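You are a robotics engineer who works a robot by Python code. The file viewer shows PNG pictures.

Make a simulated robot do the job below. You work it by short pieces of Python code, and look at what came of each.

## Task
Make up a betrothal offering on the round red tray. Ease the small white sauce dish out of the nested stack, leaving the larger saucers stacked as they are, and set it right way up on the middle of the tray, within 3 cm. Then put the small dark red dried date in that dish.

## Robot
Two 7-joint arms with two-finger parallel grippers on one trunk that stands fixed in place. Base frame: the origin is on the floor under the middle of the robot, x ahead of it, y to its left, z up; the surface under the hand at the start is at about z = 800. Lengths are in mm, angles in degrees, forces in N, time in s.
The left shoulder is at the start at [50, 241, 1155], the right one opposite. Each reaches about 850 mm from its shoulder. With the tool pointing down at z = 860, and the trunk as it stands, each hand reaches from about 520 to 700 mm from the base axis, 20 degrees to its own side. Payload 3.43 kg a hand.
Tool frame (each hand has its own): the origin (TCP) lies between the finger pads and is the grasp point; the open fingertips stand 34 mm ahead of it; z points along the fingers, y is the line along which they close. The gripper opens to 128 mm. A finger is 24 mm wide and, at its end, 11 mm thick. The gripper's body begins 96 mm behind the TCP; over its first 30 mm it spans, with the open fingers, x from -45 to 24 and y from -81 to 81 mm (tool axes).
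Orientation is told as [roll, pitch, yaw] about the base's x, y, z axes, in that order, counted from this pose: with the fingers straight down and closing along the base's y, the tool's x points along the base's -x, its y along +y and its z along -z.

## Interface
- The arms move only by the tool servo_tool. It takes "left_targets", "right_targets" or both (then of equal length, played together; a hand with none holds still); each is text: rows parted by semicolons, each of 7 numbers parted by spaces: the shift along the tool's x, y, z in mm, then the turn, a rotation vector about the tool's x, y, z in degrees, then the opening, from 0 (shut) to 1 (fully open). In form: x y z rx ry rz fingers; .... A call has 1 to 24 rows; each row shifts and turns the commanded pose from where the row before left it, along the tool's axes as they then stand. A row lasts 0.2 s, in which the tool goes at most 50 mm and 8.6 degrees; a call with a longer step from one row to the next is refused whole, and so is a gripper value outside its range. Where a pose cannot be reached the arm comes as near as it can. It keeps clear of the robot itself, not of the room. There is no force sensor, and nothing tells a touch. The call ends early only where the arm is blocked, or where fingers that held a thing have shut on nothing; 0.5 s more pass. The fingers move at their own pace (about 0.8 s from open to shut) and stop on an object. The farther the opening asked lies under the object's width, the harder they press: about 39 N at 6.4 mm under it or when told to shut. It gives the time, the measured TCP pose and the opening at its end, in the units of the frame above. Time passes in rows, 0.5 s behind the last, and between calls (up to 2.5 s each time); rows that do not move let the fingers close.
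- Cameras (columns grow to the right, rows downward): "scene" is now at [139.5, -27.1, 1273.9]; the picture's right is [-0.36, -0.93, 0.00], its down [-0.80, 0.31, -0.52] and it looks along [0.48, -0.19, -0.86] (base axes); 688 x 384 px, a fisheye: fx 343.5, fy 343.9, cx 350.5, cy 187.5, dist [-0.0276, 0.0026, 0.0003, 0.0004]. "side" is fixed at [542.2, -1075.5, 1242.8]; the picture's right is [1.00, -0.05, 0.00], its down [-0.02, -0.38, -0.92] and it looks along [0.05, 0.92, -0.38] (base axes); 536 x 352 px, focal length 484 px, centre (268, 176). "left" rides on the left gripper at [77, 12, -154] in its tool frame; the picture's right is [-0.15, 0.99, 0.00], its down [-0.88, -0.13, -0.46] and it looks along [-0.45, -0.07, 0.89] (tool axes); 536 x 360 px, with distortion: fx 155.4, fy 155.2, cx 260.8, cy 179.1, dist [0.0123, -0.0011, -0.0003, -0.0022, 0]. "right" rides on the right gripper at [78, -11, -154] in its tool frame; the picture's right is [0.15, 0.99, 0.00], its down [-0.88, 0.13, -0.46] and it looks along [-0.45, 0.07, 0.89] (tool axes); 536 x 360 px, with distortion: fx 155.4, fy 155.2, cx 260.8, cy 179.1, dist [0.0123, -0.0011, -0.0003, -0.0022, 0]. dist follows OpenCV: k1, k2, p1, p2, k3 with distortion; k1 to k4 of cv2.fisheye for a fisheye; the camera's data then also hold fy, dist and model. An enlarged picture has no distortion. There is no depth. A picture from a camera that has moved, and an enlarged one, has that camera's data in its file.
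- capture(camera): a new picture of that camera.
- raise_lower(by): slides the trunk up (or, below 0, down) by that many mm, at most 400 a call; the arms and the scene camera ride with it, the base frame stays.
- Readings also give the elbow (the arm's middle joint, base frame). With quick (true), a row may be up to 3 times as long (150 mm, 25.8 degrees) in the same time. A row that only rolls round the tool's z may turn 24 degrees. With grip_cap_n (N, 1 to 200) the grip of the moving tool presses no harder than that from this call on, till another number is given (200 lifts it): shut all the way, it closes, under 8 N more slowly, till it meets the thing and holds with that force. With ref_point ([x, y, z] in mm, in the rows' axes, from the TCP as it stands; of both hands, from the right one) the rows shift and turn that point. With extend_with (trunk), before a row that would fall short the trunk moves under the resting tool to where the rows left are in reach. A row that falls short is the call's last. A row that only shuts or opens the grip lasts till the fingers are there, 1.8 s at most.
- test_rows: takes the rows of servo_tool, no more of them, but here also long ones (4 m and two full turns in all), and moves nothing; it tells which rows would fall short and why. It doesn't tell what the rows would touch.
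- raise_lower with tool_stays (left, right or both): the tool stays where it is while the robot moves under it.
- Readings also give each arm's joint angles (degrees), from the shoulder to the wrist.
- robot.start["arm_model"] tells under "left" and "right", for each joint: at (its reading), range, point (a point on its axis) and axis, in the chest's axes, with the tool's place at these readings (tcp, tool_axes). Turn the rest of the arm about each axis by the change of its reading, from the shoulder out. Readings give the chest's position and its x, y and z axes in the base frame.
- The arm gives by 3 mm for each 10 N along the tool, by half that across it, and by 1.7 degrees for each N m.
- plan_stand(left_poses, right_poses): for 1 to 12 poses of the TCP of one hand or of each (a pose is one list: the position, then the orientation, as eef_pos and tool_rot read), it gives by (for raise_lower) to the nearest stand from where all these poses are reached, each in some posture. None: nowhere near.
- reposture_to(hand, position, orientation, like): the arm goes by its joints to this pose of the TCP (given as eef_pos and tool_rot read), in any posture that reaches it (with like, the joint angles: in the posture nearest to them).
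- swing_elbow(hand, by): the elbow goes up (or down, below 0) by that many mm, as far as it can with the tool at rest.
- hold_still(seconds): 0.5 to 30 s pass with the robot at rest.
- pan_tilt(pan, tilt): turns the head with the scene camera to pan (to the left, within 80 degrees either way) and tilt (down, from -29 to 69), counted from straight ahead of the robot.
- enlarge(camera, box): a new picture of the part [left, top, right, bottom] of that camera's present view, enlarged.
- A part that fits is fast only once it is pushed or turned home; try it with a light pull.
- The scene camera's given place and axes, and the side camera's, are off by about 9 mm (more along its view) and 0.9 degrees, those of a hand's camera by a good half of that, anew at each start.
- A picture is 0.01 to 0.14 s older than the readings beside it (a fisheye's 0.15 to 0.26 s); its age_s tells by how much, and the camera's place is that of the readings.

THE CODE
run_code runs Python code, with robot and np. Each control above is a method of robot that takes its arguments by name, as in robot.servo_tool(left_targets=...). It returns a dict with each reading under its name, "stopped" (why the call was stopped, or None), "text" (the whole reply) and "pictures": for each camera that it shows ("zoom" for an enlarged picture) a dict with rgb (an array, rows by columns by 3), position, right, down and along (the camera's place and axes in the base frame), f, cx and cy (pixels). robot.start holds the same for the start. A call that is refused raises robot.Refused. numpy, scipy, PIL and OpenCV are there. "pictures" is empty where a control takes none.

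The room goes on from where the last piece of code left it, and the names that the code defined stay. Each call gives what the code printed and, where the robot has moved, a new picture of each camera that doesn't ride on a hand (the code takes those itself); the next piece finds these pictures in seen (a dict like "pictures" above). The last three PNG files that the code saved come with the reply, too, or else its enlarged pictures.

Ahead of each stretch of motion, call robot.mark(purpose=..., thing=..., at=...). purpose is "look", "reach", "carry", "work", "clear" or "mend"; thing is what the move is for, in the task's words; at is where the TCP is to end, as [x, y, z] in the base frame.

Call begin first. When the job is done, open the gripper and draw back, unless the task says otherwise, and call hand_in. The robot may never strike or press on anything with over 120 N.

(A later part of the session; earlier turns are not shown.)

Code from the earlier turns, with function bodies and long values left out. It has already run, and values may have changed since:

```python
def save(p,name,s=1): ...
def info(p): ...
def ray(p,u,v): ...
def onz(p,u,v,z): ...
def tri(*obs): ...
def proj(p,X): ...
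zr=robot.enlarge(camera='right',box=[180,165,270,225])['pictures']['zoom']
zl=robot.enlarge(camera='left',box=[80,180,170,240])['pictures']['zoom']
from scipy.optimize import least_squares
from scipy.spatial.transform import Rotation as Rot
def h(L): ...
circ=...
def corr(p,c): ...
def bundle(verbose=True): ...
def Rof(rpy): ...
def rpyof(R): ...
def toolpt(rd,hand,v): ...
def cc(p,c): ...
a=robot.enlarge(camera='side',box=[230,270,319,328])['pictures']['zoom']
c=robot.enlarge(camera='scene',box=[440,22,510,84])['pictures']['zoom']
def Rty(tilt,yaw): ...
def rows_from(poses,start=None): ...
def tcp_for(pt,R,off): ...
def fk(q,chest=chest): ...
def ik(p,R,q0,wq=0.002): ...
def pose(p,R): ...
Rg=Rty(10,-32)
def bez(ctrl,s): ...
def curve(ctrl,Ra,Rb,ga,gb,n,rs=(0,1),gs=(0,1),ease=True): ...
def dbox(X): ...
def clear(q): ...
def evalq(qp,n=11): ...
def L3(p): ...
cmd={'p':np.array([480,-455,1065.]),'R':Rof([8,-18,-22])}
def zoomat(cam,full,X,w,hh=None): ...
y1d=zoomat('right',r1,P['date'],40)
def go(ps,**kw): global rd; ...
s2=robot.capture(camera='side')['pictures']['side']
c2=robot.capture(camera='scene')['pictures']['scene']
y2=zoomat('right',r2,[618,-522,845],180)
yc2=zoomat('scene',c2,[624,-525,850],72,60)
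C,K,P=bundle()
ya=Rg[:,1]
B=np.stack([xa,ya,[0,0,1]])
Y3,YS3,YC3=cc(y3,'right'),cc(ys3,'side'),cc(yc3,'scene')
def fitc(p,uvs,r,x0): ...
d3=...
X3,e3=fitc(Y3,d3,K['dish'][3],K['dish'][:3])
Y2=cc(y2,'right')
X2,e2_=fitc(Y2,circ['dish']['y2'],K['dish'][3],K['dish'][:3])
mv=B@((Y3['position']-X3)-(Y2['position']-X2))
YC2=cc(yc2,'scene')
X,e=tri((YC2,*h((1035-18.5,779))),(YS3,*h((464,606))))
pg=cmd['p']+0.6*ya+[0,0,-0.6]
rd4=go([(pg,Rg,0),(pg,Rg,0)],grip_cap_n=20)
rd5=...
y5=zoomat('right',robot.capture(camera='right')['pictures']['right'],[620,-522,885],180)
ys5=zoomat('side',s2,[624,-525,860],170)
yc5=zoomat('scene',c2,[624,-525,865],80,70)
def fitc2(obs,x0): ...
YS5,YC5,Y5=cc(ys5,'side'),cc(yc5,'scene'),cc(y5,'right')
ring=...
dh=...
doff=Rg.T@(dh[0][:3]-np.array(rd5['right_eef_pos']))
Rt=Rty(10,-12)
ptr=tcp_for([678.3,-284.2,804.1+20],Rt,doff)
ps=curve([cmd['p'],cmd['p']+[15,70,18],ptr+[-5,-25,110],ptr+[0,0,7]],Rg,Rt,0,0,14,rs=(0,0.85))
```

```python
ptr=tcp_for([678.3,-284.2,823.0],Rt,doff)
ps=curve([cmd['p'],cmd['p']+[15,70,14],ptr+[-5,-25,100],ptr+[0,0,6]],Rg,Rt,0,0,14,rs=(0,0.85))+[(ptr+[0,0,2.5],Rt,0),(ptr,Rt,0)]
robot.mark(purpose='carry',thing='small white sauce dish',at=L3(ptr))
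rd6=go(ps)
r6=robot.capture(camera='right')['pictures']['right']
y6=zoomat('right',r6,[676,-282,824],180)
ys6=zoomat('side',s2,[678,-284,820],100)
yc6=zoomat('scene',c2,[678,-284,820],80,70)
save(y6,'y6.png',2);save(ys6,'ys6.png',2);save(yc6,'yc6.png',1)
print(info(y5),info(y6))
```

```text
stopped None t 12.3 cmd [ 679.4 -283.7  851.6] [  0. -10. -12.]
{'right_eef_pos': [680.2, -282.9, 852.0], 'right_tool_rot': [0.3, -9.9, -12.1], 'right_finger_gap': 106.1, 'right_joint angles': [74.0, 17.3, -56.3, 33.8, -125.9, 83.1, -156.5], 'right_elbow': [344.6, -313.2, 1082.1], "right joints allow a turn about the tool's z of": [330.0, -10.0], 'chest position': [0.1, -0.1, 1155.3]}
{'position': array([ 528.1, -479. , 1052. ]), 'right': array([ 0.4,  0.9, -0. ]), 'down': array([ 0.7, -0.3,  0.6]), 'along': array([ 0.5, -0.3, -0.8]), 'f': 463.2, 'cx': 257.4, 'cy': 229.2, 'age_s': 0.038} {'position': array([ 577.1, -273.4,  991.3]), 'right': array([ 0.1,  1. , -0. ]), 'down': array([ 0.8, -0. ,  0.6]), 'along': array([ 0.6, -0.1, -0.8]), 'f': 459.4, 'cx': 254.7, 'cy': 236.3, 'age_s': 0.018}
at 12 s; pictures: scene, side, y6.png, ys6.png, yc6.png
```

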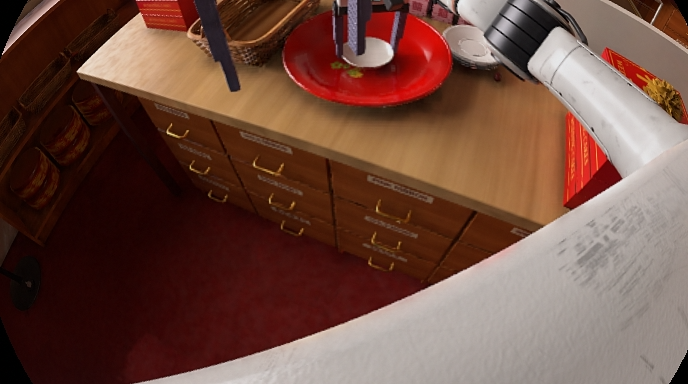

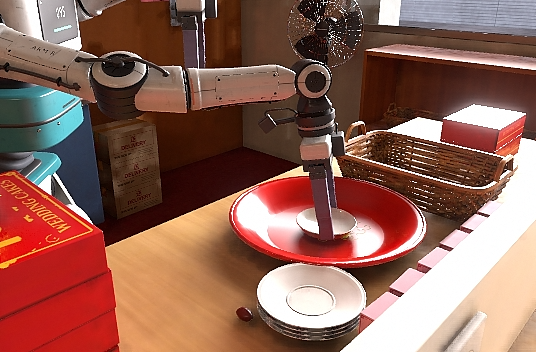

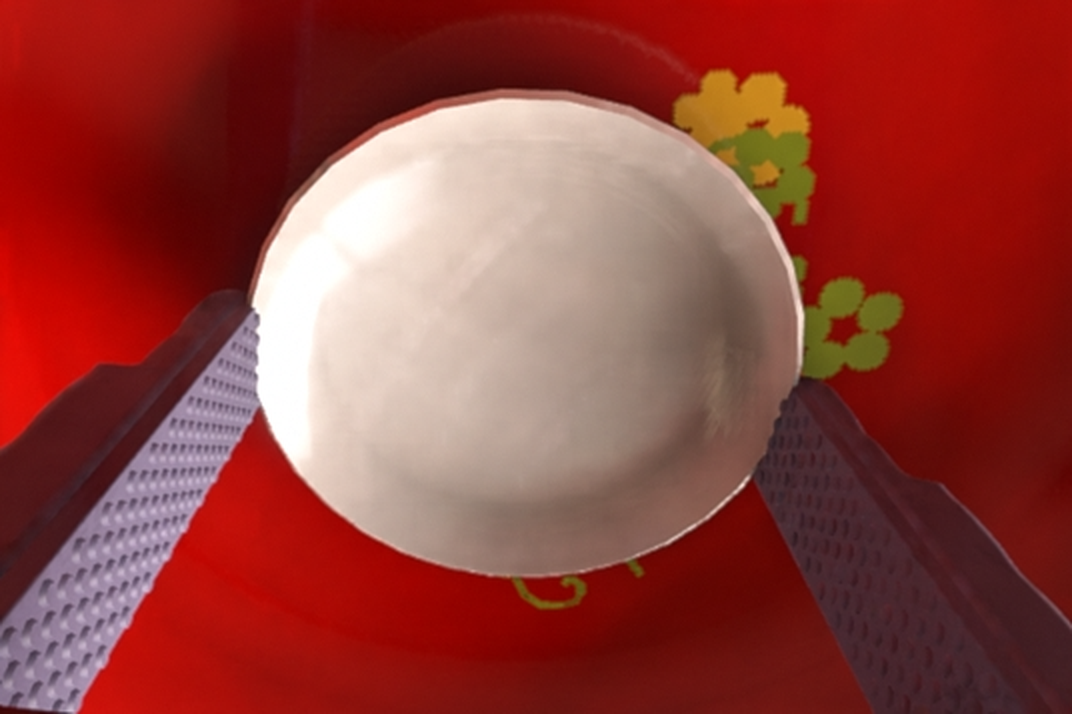

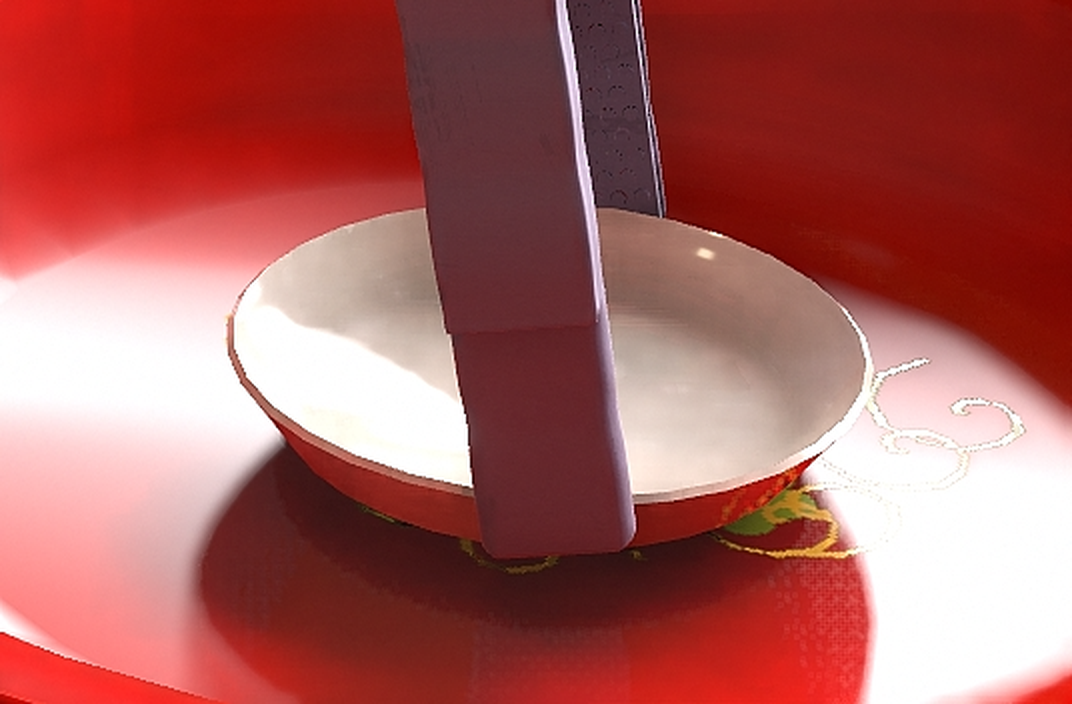

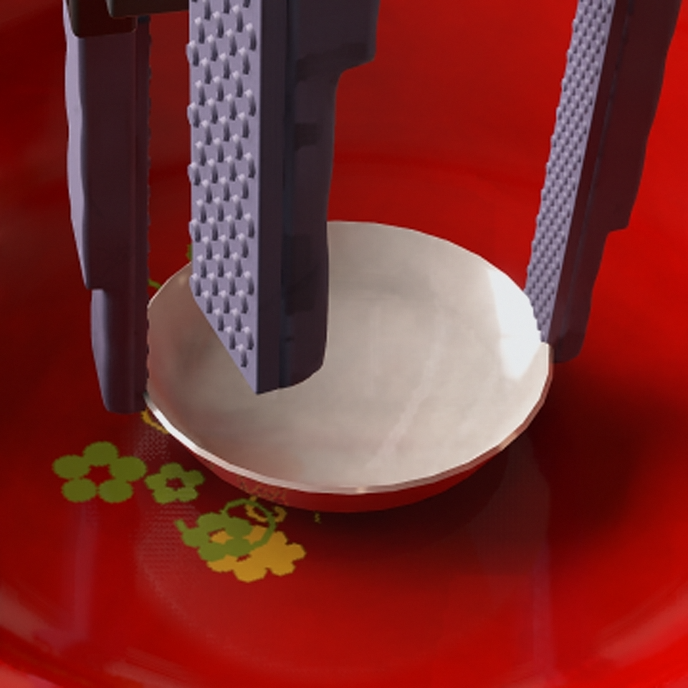

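```python
outl=[(cc(y1d,'right'),np.array([(222,190),(235,160),(270,127),(295,123),(322,135),(335,180),(325,210),(300,245),(265,266),(235,258),(222,230)],float)),
(cc(a,'side'),h([(68,515),(90,470),(152,442),(205,457),(250,490),(283,545),(280,580),(250,612),(200,631),(140,612),(95,565)])),
(cc(c,'scene'),(np.array([(690,862),(708,818),(735,790),(770,784),(800,808),(805,840),(785,880),(765,905),(738,915),(700,897)])-0.25)/1.5),
(cc(zl,'left'),h([(422,110),(435,80),(470,58),(505,65),(520,95),(505,130),(475,150),(440,145)])),
(cc(zr,'right'),h([(444,172),(460,140),(495,124),(522,132),(526,160),(505,185),(475,196),(452,190)]))]
def fe(x):
    M=np.diag(1/x[3:6])@Rot.from_euler('zyx',x[6:9],degrees=True).as_matrix().T;r=[]
    for i,(p,uvs) in enumerate(outl):
        sh=x[9+2*i]*p['right']+x[10+2*i]*p['down']
        for uv in uvs:
            o,d=ray(p,*uv);o=M@(o+sh-x[:3]);d=M@d;d/=np.linalg.norm(d);r.append((np.linalg.norm(np.cross(o,d))-1)*10)
    return np.r_[r,x[9:]*0.3,x[7:9]*0.01]
s=least_squares(fe,np.r_[P['date'],14,10,9,-50,0,0,np.zeros(10)]);print(s.x,np.std(s.fun));DE=s.x
D=DE[:3].copy();S=K['saucer'][:2];print('gap to rim',np.linalg.norm(D[:2]-S)-74.7,'radial dir',np.degrees(np.arctan2(*(S-D[:2])[::-1])))
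ZT=802.2
def fclear(p,R,gap):
    best=99
    G=np.array([[x,s*(gap/2+t),z] for x in np.linspace(-12.5,12.5,5) for s in(-1,1) for t in(0,6,12.5) for z in np.arange(-15,32.1,2)])
    W=p+G@R.T;rr=np.linalg.norm(W[:,:2]-S,axis=1)-74.7
    dz=np.maximum(0,np.maximum(820-W[:,2],W[:,2]-841))
    d=np.where((rr<0)&(dz==0),rr,np.hypot(np.maximum(rr,0),dz))
    return d.min(),W[:,2].min()
for tilt in (0,10,20,30):
    for yaw in (-50,-40,-30,-20,-10,5):
        R=Rty(tilt,yaw);xo=np.cross(R[:,1],[0,0,1])
        for back in (3,):
            # date centre at tool x=-back ; lowest corner 2.5 above table
            zt=32-(D[2]-ZT-2.5-(12+back)*np.sin(np.radians(tilt)))/np.cos(np.radians(tilt))
            p=tcp_for(D,R,[-back,0,zt]);q,e=ik(p,R,np.array([74,50,-51,60,-120,84,-140.]))
            print(tilt,yaw,'date at tool z %.1f'%zt,np.array(fclear(p,R,32)),np.array(fclear(p,R,20)),q,round(e,1))
```

```text
[ 530.5 -532.2  809.8   14.4    9.1    9.3  -46.     3.4   -4.9   -0.2
   -0.3    0.2    0.    -0.2    0.2   -0.1    0.2   -0.2    0.3] 0.2097798394646556
gap to rim 17.397611601945187 radial dir 4.6749201460691445
0 -50 date at tool z 26.9 [-10.7 805.7] [ -6.3 805.7] [  62.    52.9  -52.    52.4 -112.1   91.4 -136.2] 0.0
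0 -40 date at tool z 26.9 [ -8.  805.7] [ -4.6 805.7] [  62.3   53.1  -52.8   52.5 -111.6   91.2 -146.2] 0.0
0 -30 date at tool z 26.9 [ -4.3 805.7] [ -2.  805.7] [  62.6   53.3  -53.5   52.5 -111.1   90.9 -156.1] 0.0
0 -20 date at tool z 26.9 [  0.2 805.7] [  1.2 805.7] [  62.8   53.5  -54.1   52.5 -110.6   90.7 -166.1] 0.0
0 -10 date at tool z 26.9 [  4.9 805.7] [  4.9 805.7] [  81.2   58.3  -92.2   56.6  -90.    78.5 -170. ] 7.3
0 5 date at tool z 26.9 [  9.3 805.7] [  8.4 805.7] [  92.    61.2 -110.3   68.7  -90.    70.2 -170. ] 33.4
10 -50 date at tool z 29.5 [ -9.4 805.6] [ -5.  805.6] [  57.    60.   -54.2   70.1 -115.3   84.9 -124.7] 0.0
10 -40 date at tool z 29.5 [ -6.3 805.6] [ -3.  805.6] [  56.7   61.4  -54.6   70.9 -113.2   82.9 -134.9] 0.0
10 -30 date at tool z 29.5 [ -2.4 805.6] [ -0.2 805.6] [  56.4   62.6  -54.8   71.1 -111.1   81.3 -145.6] 0.0
10 -20 date at tool z 29.5 [  1.8 805.6] [  2.8 805.6] [  56.2   63.4  -54.8   70.7 -108.9   80.  -156.8] 0.0
10 -10 date at tool z 29.5 [  6.5 805.6] [  6.5 805.6] [  56.    63.9  -54.5   69.8 -106.9   79.3 -168.3] 0.0
10 5 date at tool z 29.5 [ 10.8 805.6] [  9.9 805.6] [  96.9   67.8 -116.6   76.9  -90.    59.6 -170. ] 23.9
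20 -50 date at tool z 32.0 [ -8.2 805.5] [ -3.9 805.5] [  53.4   64.8  -56.5   83.2 -122.8   79.4 -113.7] 0.0
20 -40 date at tool z 32.0 [ -4.9 805.5] [ -1.6 805.5] [  52.8   67.7  -57.4   84.6 -119.5   74.8 -123.9] 0.0
20 -30 date at tool z 32.0 [ -0.8 805.5] [  0.8 805.5] [  52.4   70.2  -58.    85.  -115.6   70.5 -135.1] 0.0
20 -20 date at tool z 32.0 [  3.1 805.5] [  4.1 805.5] [  52.    72.   -58.3   84.4 -111.1   66.9 -147.6] 0.0
20 -10 date at tool z 32.0 [  7.5 805.5] [  7.5 805.5] [  51.4   73.2  -57.9   82.8 -106.1   64.5 -161.1] 0.0
20 5 date at tool z 32.0 [ 11.7 805.5] [ 10.8 805.5] [ 106.9   73.5 -130.1   84.4  -90.    46.4 -170. ] 16.5
30 -50 date at tool z 34.8 [ -7.1 805.3] [ -2.8 805.3] [  49.7   67.7  -58.5   93.3 -134.    76.3 -102.7] 0.0
30 -40 date at tool z 34.8 [ -3.6 805.3] [ -0.4 805.3] [  49.2   72.1  -60.2   95.3 -130.5   68.6 -111.7] 0.0
30 -30 date at tool z 34.8 [  0.5 805.3] [  1.8 805.3] [  49.3   76.   -62.1   95.9 -125.8   60.8 -122.6] 0.0
30 -20 date at tool z 34.8 [  3.9 805.3] [  4.8 805.3] [  49.6   79.1  -63.9   95.  -119.4   53.7 -135.8] 0.0
30 -10 date at tool z 34.8 [  8.4 805.3] [  8.4 805.3] [  49.8   81.   -64.8   92.6 -110.6   48.2 -152.1] 0.0
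30 5 date at tool z 34.8 [ 12.6 805.3] [ 11.8 805.3] [ 118.3   78.8 -145.    90.2  -92.3   32.9 -170. ] 10.7
at 12 s; pictures: none, as the robot has not moved
```

```python
ZT=801.2
Rd=Rty(5,-17);back=3.5
zt=31.7-(D[2]-ZT-2.0-(12+back)*np.sin(np.radians(5)))/np.cos(np.radians(5))
pd=tcp_for(D,Rd,[-back,0,zt]);print(pd,zt,fclear(pd,Rd,32))
qn=np.array(rd6['right_joint angles'])
for q0 in (qn,ik(cmd['p'],cmd['R'],np.array([85,19,-98,34,-90,73,-152.]))[0]):
    q=q0.copy();print('now',q,fk(q)[2][3])
    for p,R,g in curve([cmd['p'],cmd['p']+[0,0,90],pd+[-20,10,130],pd],Rt,Rd,1,1,20): q,e=ik(p,R,q)
    print(q,e,fk(q)[2][3],clear(q))
print(robot.test_rows(right_targets=rows_from(curve([cmd['p'],cmd['p']+[0,0,90],pd+[-20,10,130],pd],Rt,Rd,1,1,20)))['text'])
za=robot.enlarge(camera='side',box=[30,20,230,150])['pictures']['zoom'];save(za,'za.png',1)
print(proj(cc(za,'side'),fk(qn)[2][3]),za['f']/((fk(qn)[2][3]-za['position'])@za['along']))
```

```text
[ 524.9 -530.5  835.8] 26.44303850831075 (np.float64(2.9392702914794513), np.float64(803.8537584172905))
now [  74.    17.3  -56.3   33.8 -125.9   83.1 -156.5] [ 342.4 -317.5 1083.5]
[  55.9   57.4  -47.9   62.3 -112.6   87.5 -165.2] 2.8353005098212635e-06 [ 206.1 -494.4 1066.1] (np.float64(6.109320093400356), np.float64(800.9087526113096))
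now [  85.2   20.1  -97.4   34.4  -89.6   72.2 -152.7] [ 346.8 -328.8 1128.4]
[  85.4   61.8 -100.1   62.3  -86.8   71.7 -162.5] 3.7664626315635157e-06 [ 213.1 -505.1 1139.3] (np.float64(44.301755798617705), np.float64(800.9087525070219))
every row is in reach
[[249.9 176.6]] 1.7256514025755205
at 12 s; pictures: scene, side, za.png
```

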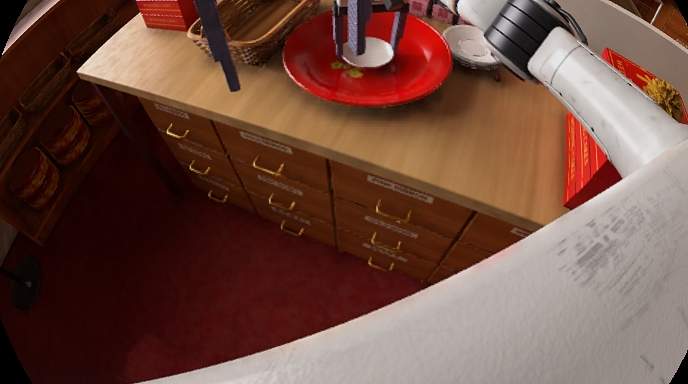

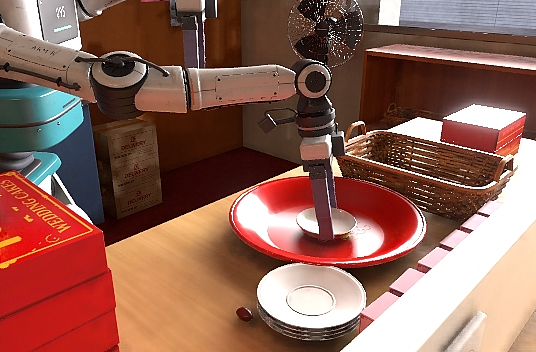

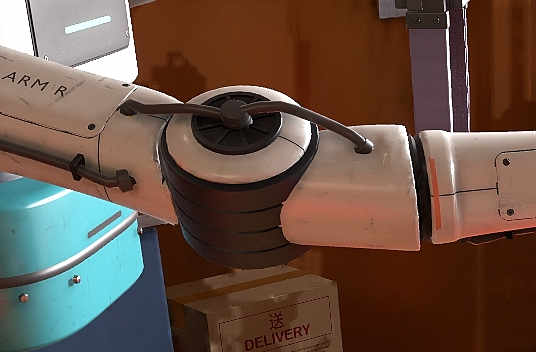

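```python
p7=cmd['p']+[0,0,-2.8]
robot.mark(purpose='carry',thing='small white sauce dish',at=L3(p7))
rd7=go([(p7+[0,0,1],Rt,0),(p7,Rt,0)])
ys7=zoomat('side',s2,[678,-284,820],100)
robot.mark(purpose='clear',thing='small white sauce dish',at=L3(p7+[0,0,30]))
rd8=go([(p7,Rt,124/128),(p7+[0,0,4],Rt,124/128),(p7+[0,0,16],Rt,124/128),(p7+[-3,-2,30],Rt,124/128)])
robot.mark(purpose='reach',thing='small dark red dried date',at=L3(pd))
rd9=robot.swing_elbow(hand='right',by=40);print(rd9['text'])
ys8=zoomat('side',s2,[678,-284,820],100)
r9=robot.capture(camera='right')['pictures']['right']
save(ys7,'ys7.png',2);save(ys8,'ys8.png',2);save(r9,'r9.png',2)
```

```text
stopped None t 13.2 cmd [ 679.4 -283.7  848.8] [  0. -10. -12.]
{'right_eef_pos': [679.5, -283.6, 848.5], 'right_tool_rot': [0.3, -9.9, -12.2], 'right_finger_gap': 106.1, 'right_joint angles': [73.7, 17.4, -56.4, 33.9, -125.9, 82.8, -156.4], 'right_elbow': [343.4, -316.4, 1082.1], "right joints allow a turn about the tool's z of": [330.0, -10.0], 'chest position': [0.1, -0.1, 1155.3]}
stopped None t 14.9 cmd [ 676.4 -285.7  878.8] [  0. -10. -12.]
{'right_eef_pos': [676.8, -286.9, 879.0], 'right_tool_rot': [0.3, -9.9, -12.2], 'right_finger_gap': 124.3, 'right_joint angles': [75.5, 19.2, -56.3, 37.5, -125.1, 86.5, -155.3], 'right_elbow': [343.1, -325.6, 1089.9], "right joints allow a turn about the tool's z of": [330.0, -20.0], 'chest position': [0.1, -0.1, 1155.3]}
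t: 16.1
left_eef_pos: [432.5, -83.6, 1066.4]
left_tool_rot: [0.0, -0.1, 0.1]
left_finger_gap: 128.0
left_joint angles: [108.5, -4.0, -86.4, 70.0, -73.3, 98.2, -104.1]
left_elbow: [340.6, 200.7, 1256.3]
right_eef_pos: [677.2, -286.4, 879.4]
right_tool_rot: [0.2, -10.0, -12.2]
right_finger_gap: 124.3
right_joint angles: [83.5, 21.8, -83.1, 37.3, -101.7, 79.0, -152.0]
right_elbow: [343.1, -340.5, 1123.4]
trunk travel left (down, up): [-326.0, 75.0]
chest position: [0.0, -0.2, 1155.6]
chest axes: [[1.0, 0.0, 0.0], [0.0, 1.0, 0.0001], [0.0, -0.0001, 1.0]]
head pan, tilt: [-21.3, 58.9]
at 16 s; pictures: scene, side, ys7.png, ys8.png, r9.png
```

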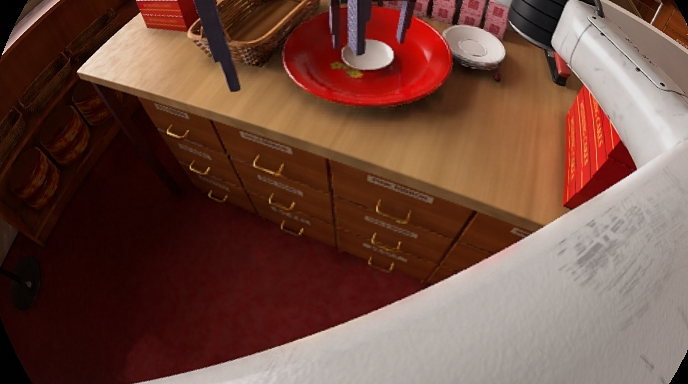

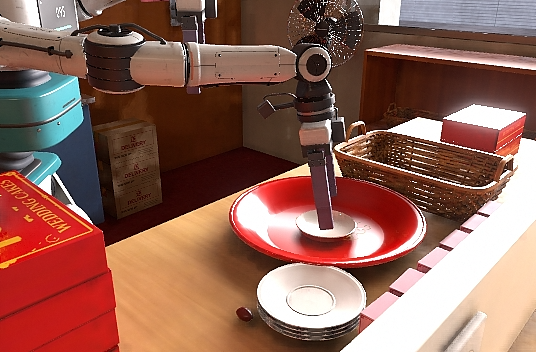

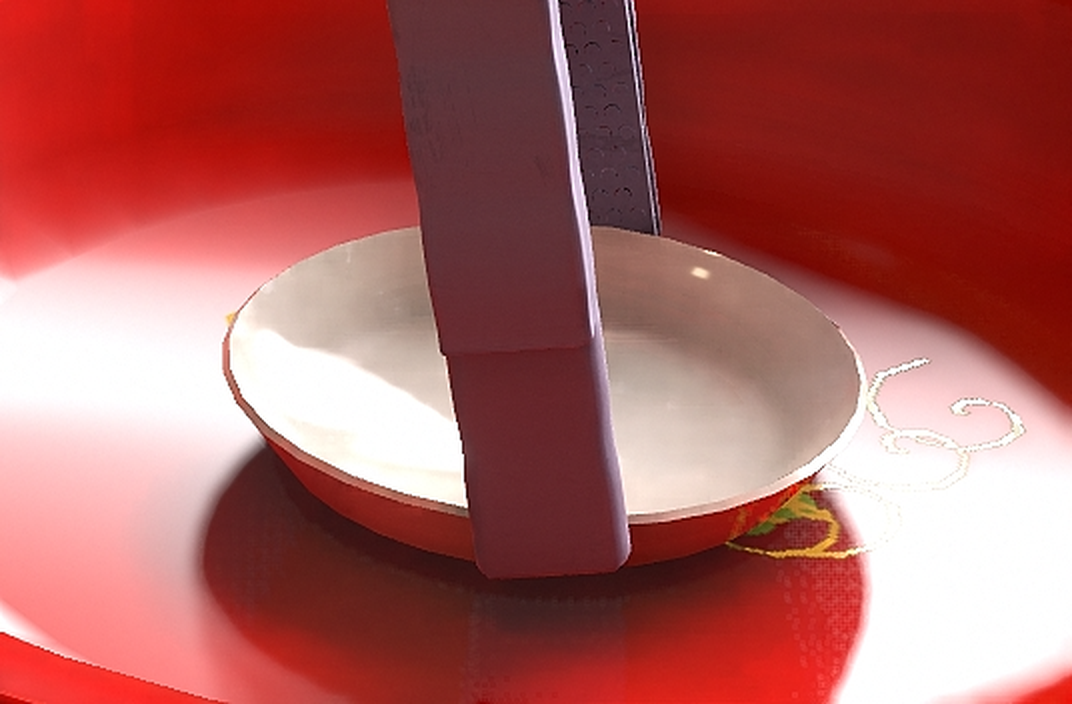

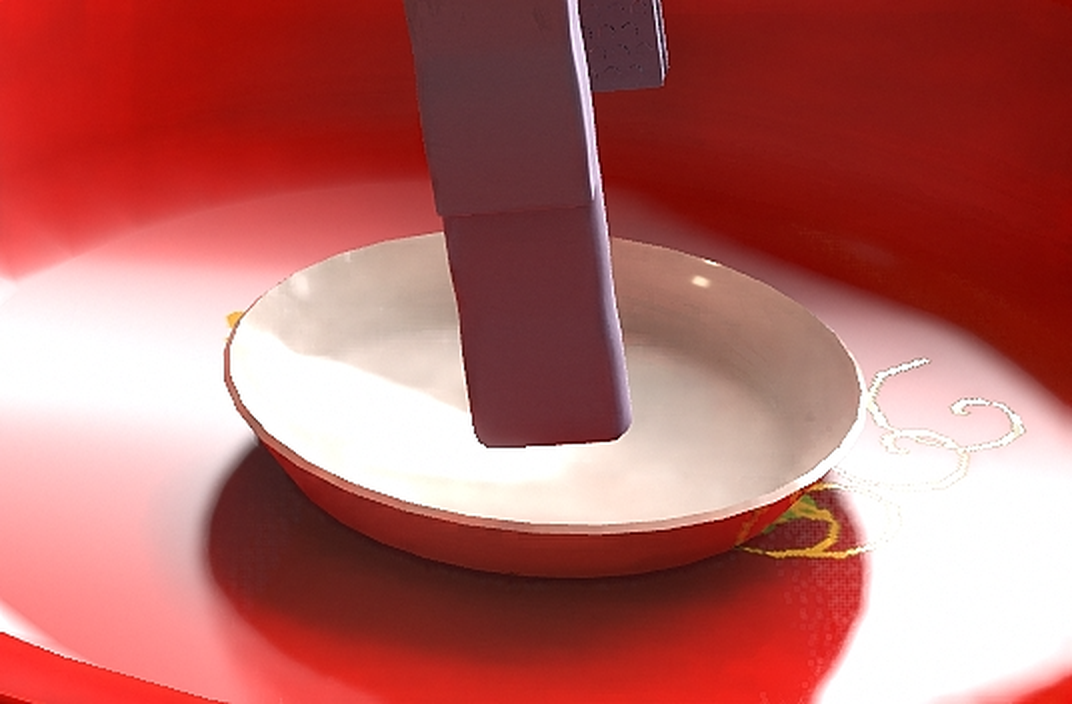

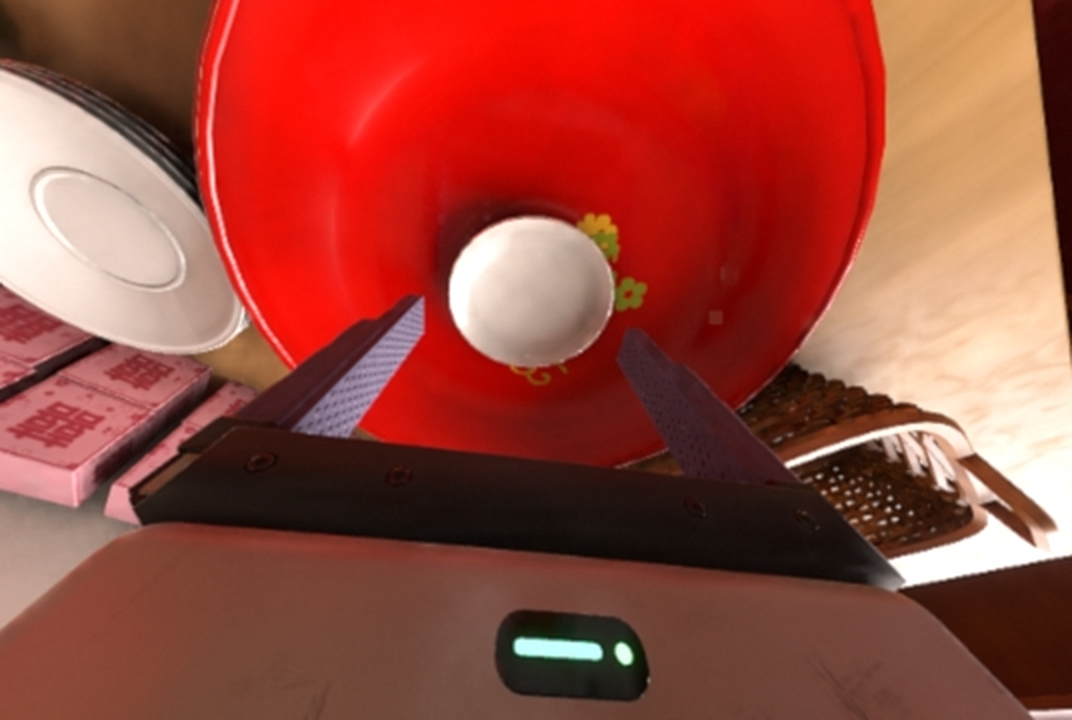

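```python
yd=Rd[:,1];xd=np.cross(yd,[0,0,1]);Bd=np.stack([xd,yd,[0,0,1]])
pdp=pd-8*xd+[0,0,24]
ps=curve([cmd['p'],cmd['p']+[-40,-40,60],pdp+[-5,15,110],pdp],cmd['R'],Rd,124/128,32/128,12,rs=(0,0.8),gs=(0.03,0.55))
for p,R,g in ps: print(p,round(g*128),np.array(fclear(p,R,g*128)),np.linalg.norm(p[:2]-K['tray'][:2]).round())
tr=robot.test_rows(right_targets=rows_from(ps+[(pd,Rd,0.25)]))['text'];print(tr)
if tr.startswith('every') and min(fclear(p,R,g*128)[0] for p,R,g in ps)>8:
    robot.mark(purpose='reach',thing='small dark red dried date',at=L3(pd))
    rd10=go(ps)
    r10=robot.capture(camera='right')['pictures']['right']
    y10=zoomat('right',r10,D+[0,0,10],90)
    ys10=zoomat('side',s2,D+[0,0,14],90)
    yc10=zoomat('scene',c2,D+[0,0,14],45,45)
    save(y10,'y10.png',2);save(ys10,'ys10.png',2);save(yc10,'yc10.png',1)
```

```text
[ 670.7 -291.8  886.5] 123 [ 90.1 853.8] 10.0
[ 660.2 -304.1  897.6] 113 [ 84.1 865. ] 27.0
[ 645.1 -323.4  909.7] 99 [ 76.  877.1] 51.0
[ 626.4 -348.7  920.5] 81 [ 68.3 888. ] 82.0
[ 605.3 -378.7  928.7] 62 [ 64.1 896.3] 119.0
[ 583.1 -411.6  932.9] 41 [ 63.1 900.6] 159.0
[ 561.4 -445.   931.7] 32 [ 60.5 899.5] 199.0
[ 542.1 -476.3  923.9] 32 [ 53.1 891.9] 235.0
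[ 527.5 -502.1  908.9] 32 [ 39. 877.] 265.0
[ 519.5 -518.6  889.1] 32 [ 20.9 857.1] 283.0
[ 517.2 -526.   871. ] 32 [ 10.3 839. ] 290.0
[ 517.3 -528.2  859.8] 32 [  9.7 827.9] 292.0
every row is in reach
stopped None t 19.1 cmd [ 517.3 -528.2  859.8] [  0.  -5. -17.]
{'right_eef_pos': [517.9, -530.0, 861.5], 'right_tool_rot': [-0.1, -5.1, -17.1], 'right_finger_gap': 59.8, 'right_joint angles': [76.9, 64.5, -81.1, 66.4, -95.6, 80.2, -161.1], 'right_elbow': [197.1, -513.2, 1122.5], "right joints allow a turn about the tool's z of": [330.0, -10.0], 'chest position': [0.0, -0.1, 1155.6]}
at 20 s; pictures: scene, side, y10.png, ys10.png, yc10.png
```

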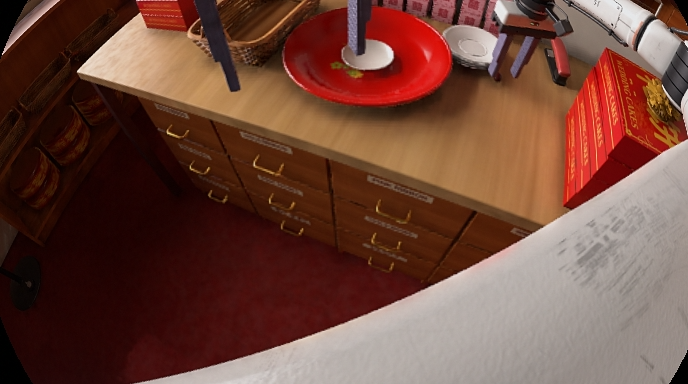

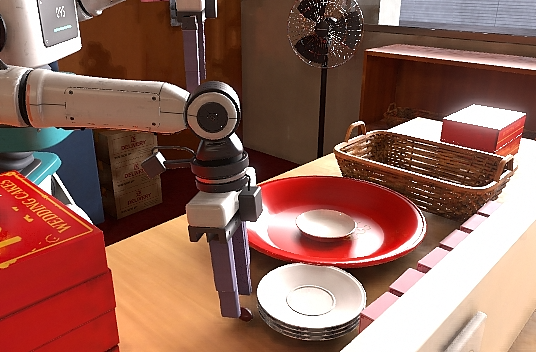

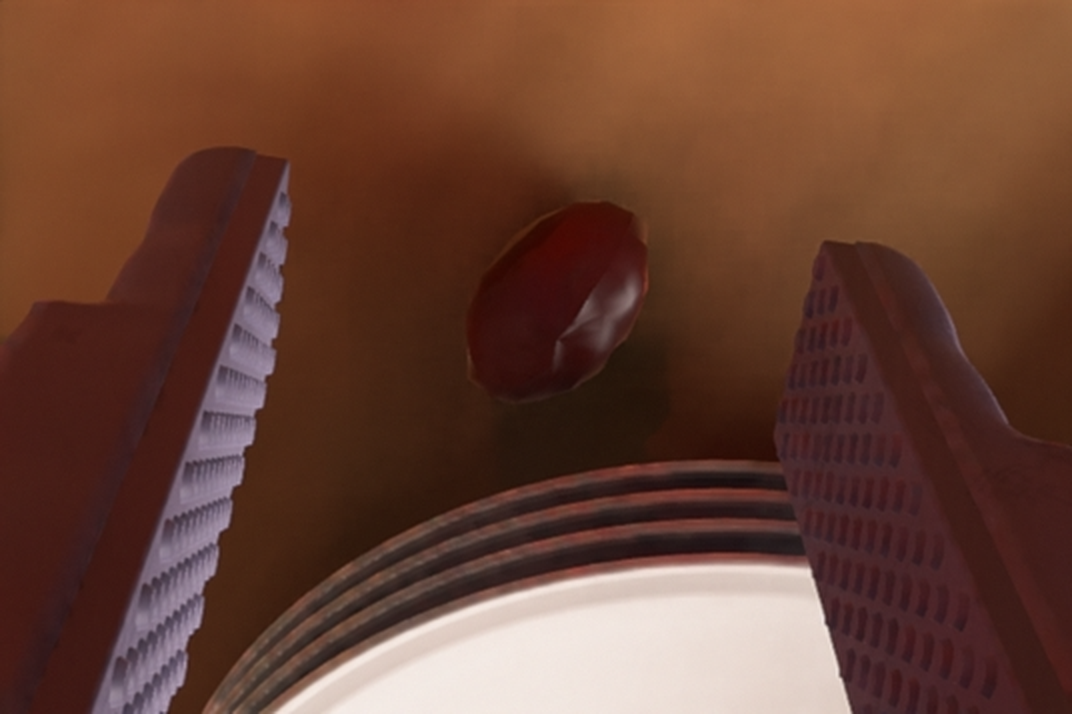

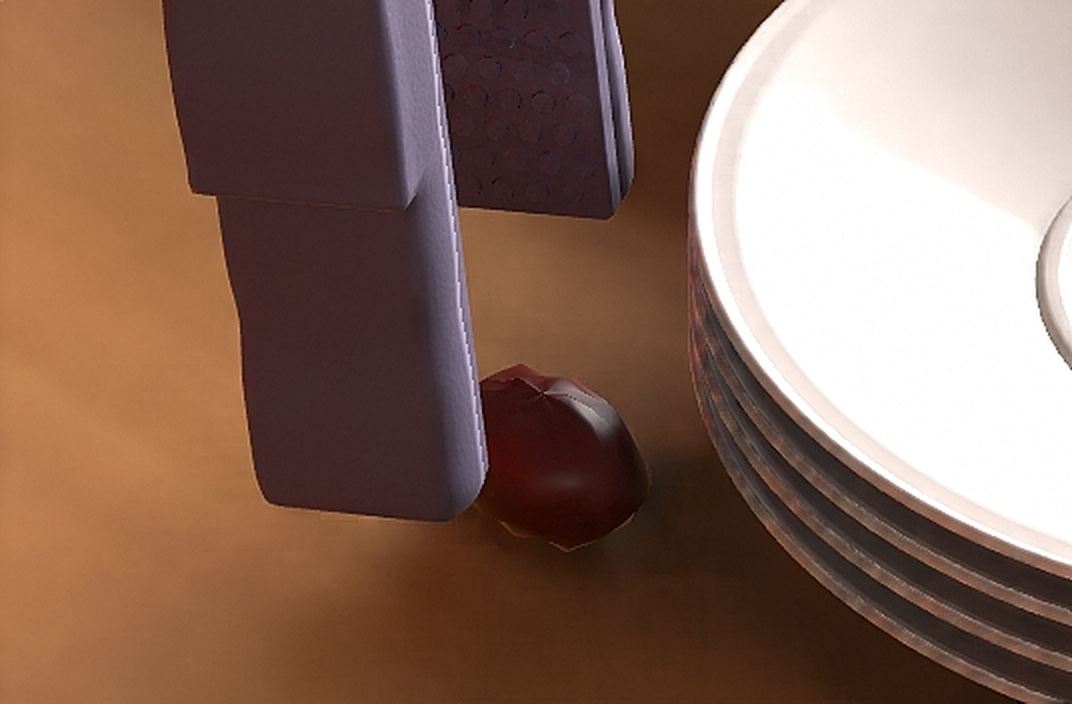

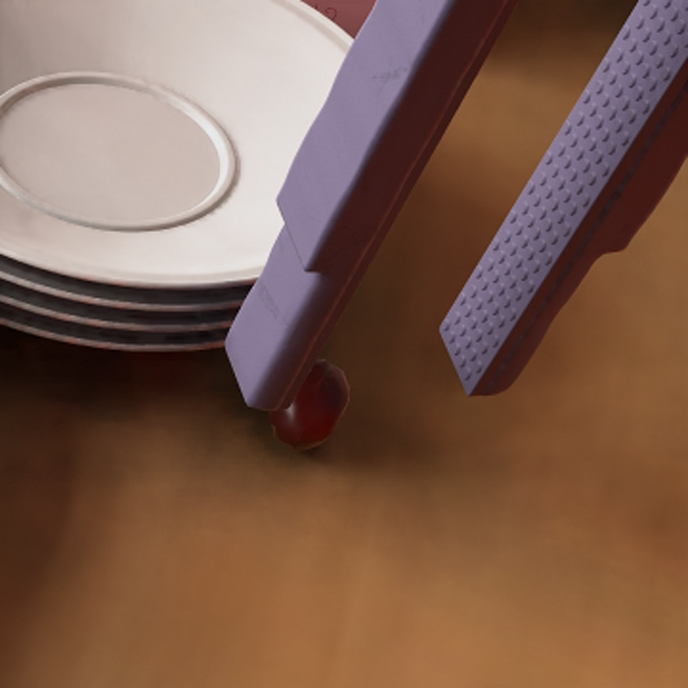

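```python
cp=robot.capture(camera='right');print(cp['text'])
r10=cp['pictures']['right']
y10=zoomat('right',r10,D+[0,0,10],90)
ys10=zoomat('side',s2,D+[0,0,14],90)
yc10=zoomat('scene',c2,D+[0,0,14],45,45)
save(y10,'y10.png',2);save(ys10,'ys10.png',2);save(yc10,'yc10.png',2)
```

```text
taken
at 20 s; pictures: y10.png, ys10.png, yc10.png
```

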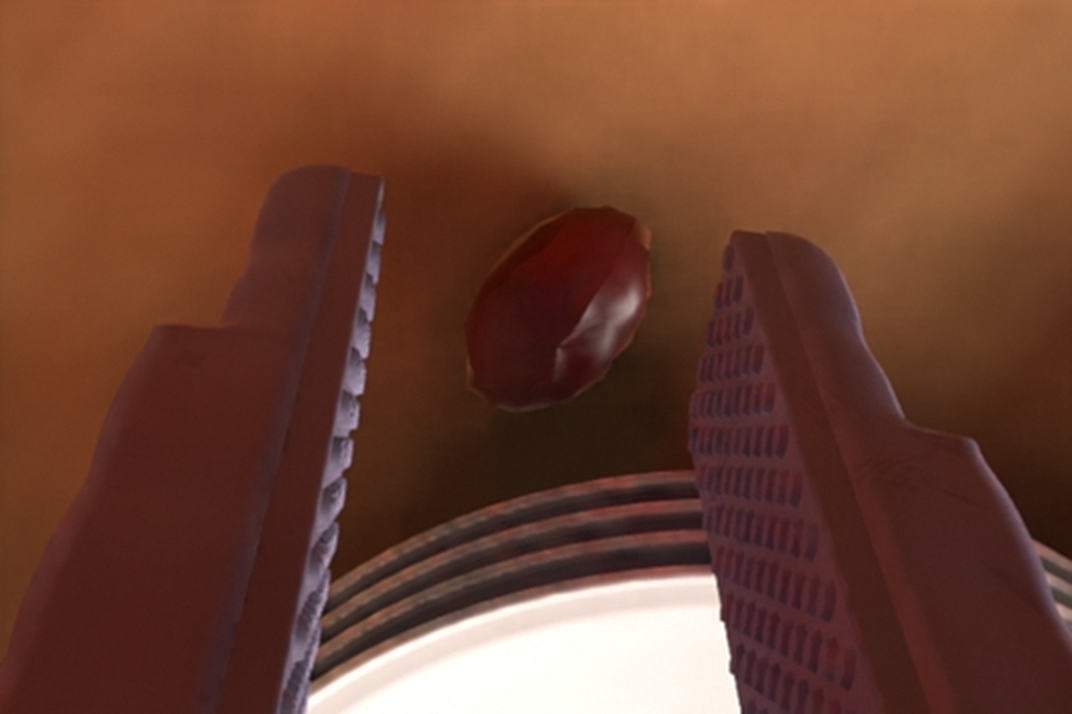

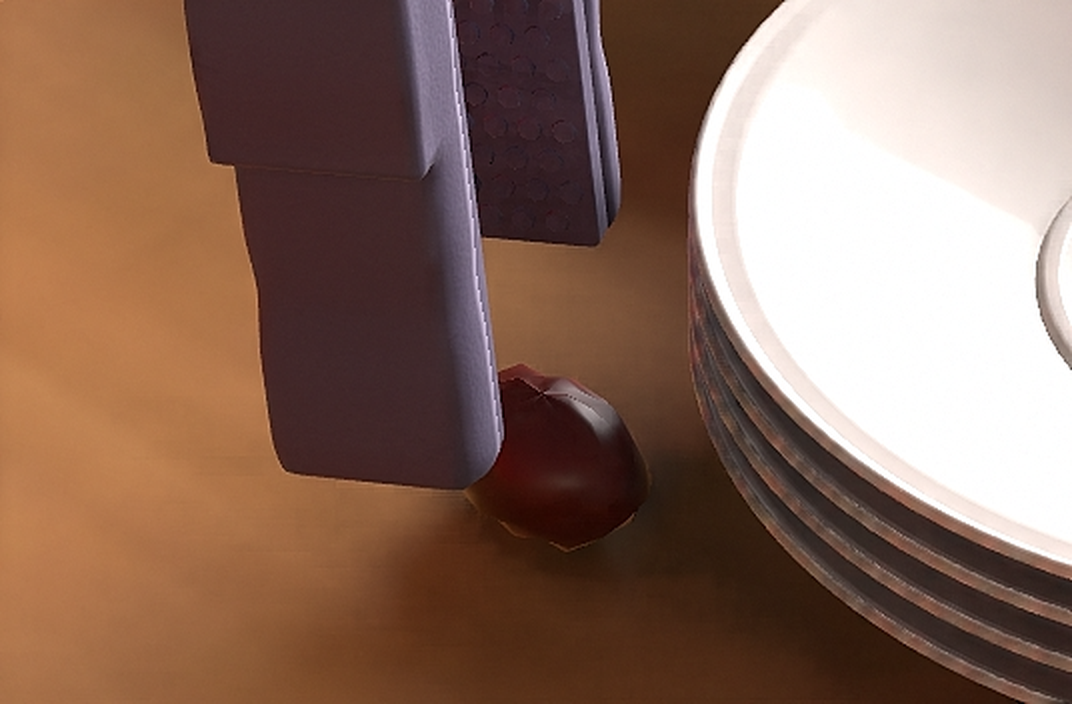

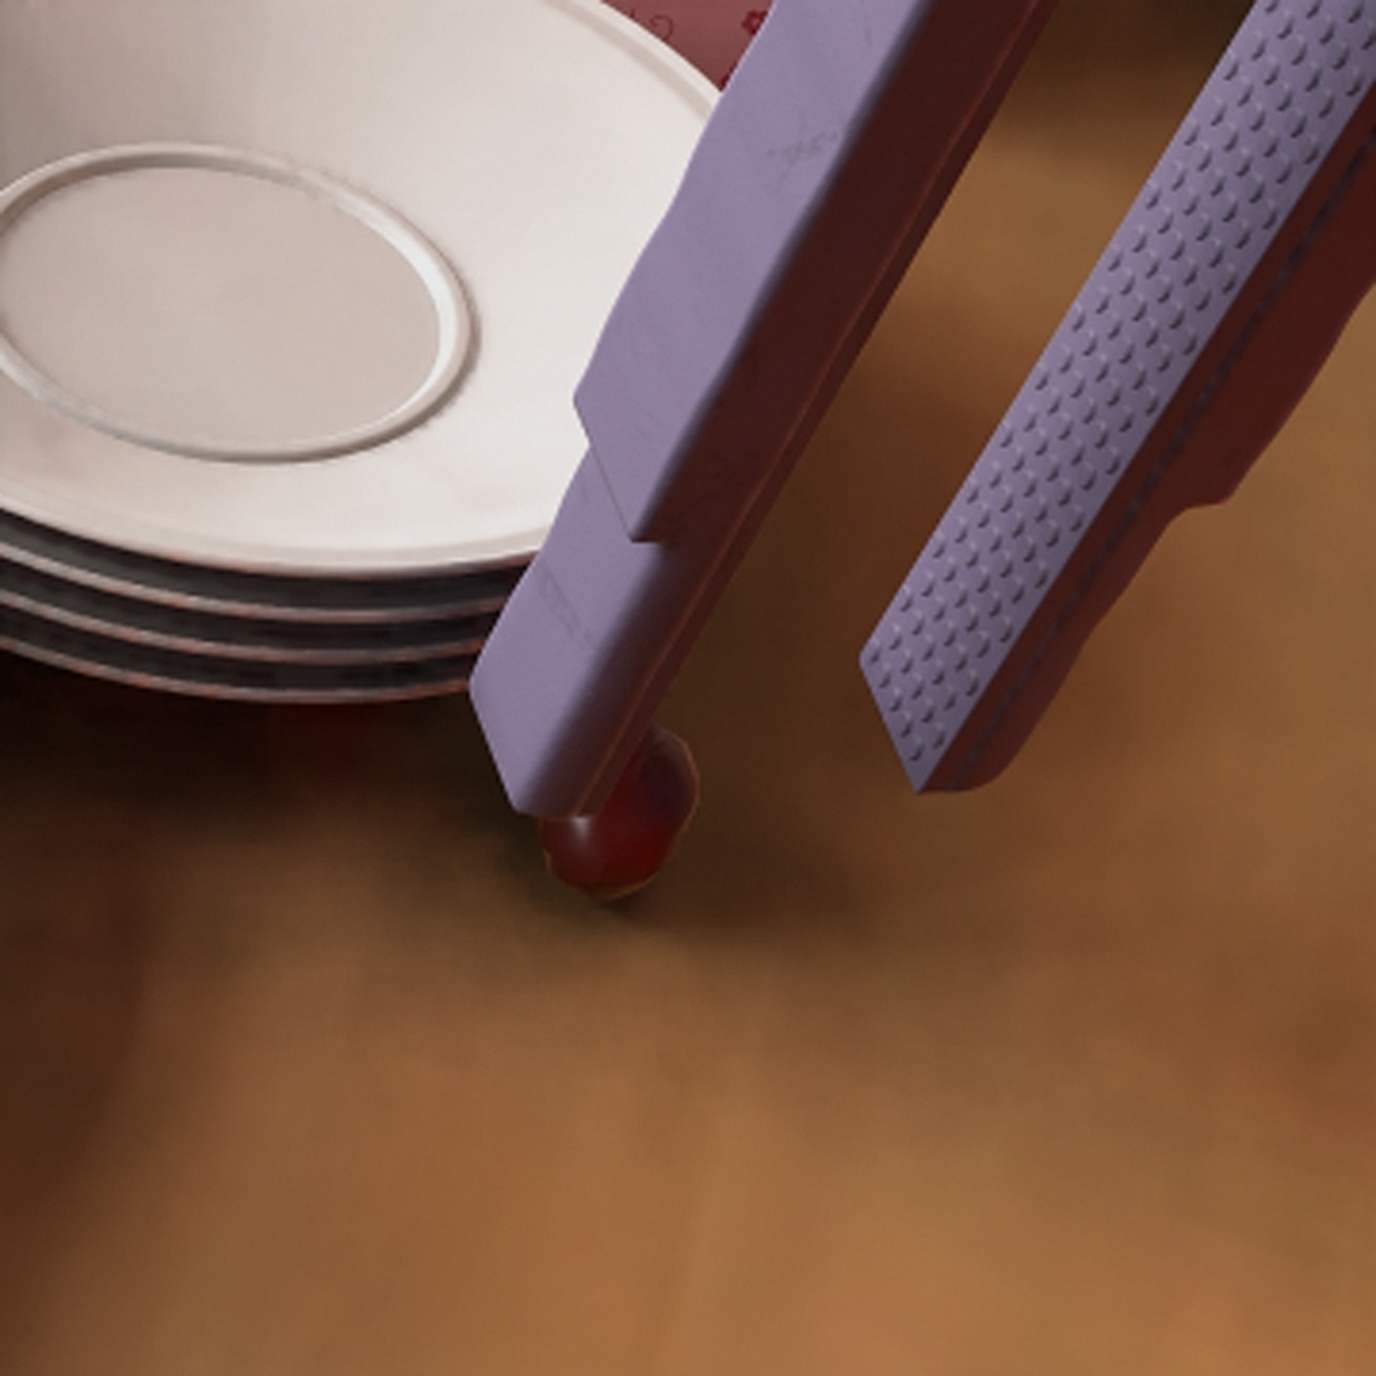

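```python
def align(p,X,uv):
    q=dict(p);e=np.array(uv)-proj(p,X)[0];q['cx']=p['cx']+e[0];q['cy']=p['cy']+e[1];print('shift',e);return q
Y10=align(cc(y10,'right'),D,h((560,309)));YS10=cc(ys10,'side');YC10=align(cc(yc10,'scene'),D,h((619,808)))
F={}
for k,obs in {'Ln':[(Y10,383,177),(YC10,918,794)],'Lf':[(YC10,859,661),(YS10,501,440)],'Rn':[(Y10,733,230),(YC10,598,816)],'Rf':[(Y10,690,447),(YS10,598,246)]}.items():
    X,e=tri(*[(p,*h((u,v))) for p,u,v in obs]);F[k]=X;print(k,Bd@(X-D),np.array(e),'tool',Rd.T@(X-cmd['p']))
```

```text
shift [ 7.7 -8. ]
shift [ 1.1 -1. ]
Ln [-22.5 -22.1  19.6] [0.5 0.5] tool [ 11.3 -22.1  29.5]
Lf [  2.  -23.2  20.2] [0.5 0.5] tool [-13.1 -23.2  31.1]
Rn [-19.7  15.6  15.5] [0.7 0.7] tool [ 8.9 15.6 33.9]
Rf [ 2.9 14.6 20.4] [1. 1.] tool [-14.1  14.6  30.9]
at 20 s; pictures: none, as the robot has not moved
```

```python
pd2=cmd['p']+5.5*xd+3.0*yd+[0,0,-24.0]
robot.mark(purpose='reach',thing='small dark red dried date',at=L3(pd2))
rd11=go(curve([cmd['p'],cmd['p']+2*xd+3*yd+[0,0,-10],pd2],Rd,Rd,31/128,31/128,4))
r11=robot.capture(camera='right')['pictures']['right']
y11=zoomat('right',r11,D+[0,0,10],90)
ys11=zoomat('side',s2,D+[0,0,14],90)
yc11=zoomat('scene',c2,D+[0,0,14],45,45)
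save(y11,'y11.png',2);save(ys11,'ys11.png',2);save(yc11,'yc11.png',1)
```

```text
stopped None t 21.3 cmd [ 523.4 -526.9  835.8] [  0.  -5. -17.]
{'right_eef_pos': [524.8, -527.7, 836.8], 'right_tool_rot': [-0.1, -5.1, -17.1], 'right_finger_gap': 30.7, 'right_joint angles': [74.5, 62.2, -81.6, 63.6, -95.8, 77.2, -161.5], 'right_elbow': [205.9, -505.5, 1113.8], "right joints allow a turn about the tool's z of": [330.0, -10.0], 'chest position': [0.0, -0.1, 1155.6]}
at 21 s; pictures: scene, side, y11.png, ys11.png, yc11.png
```

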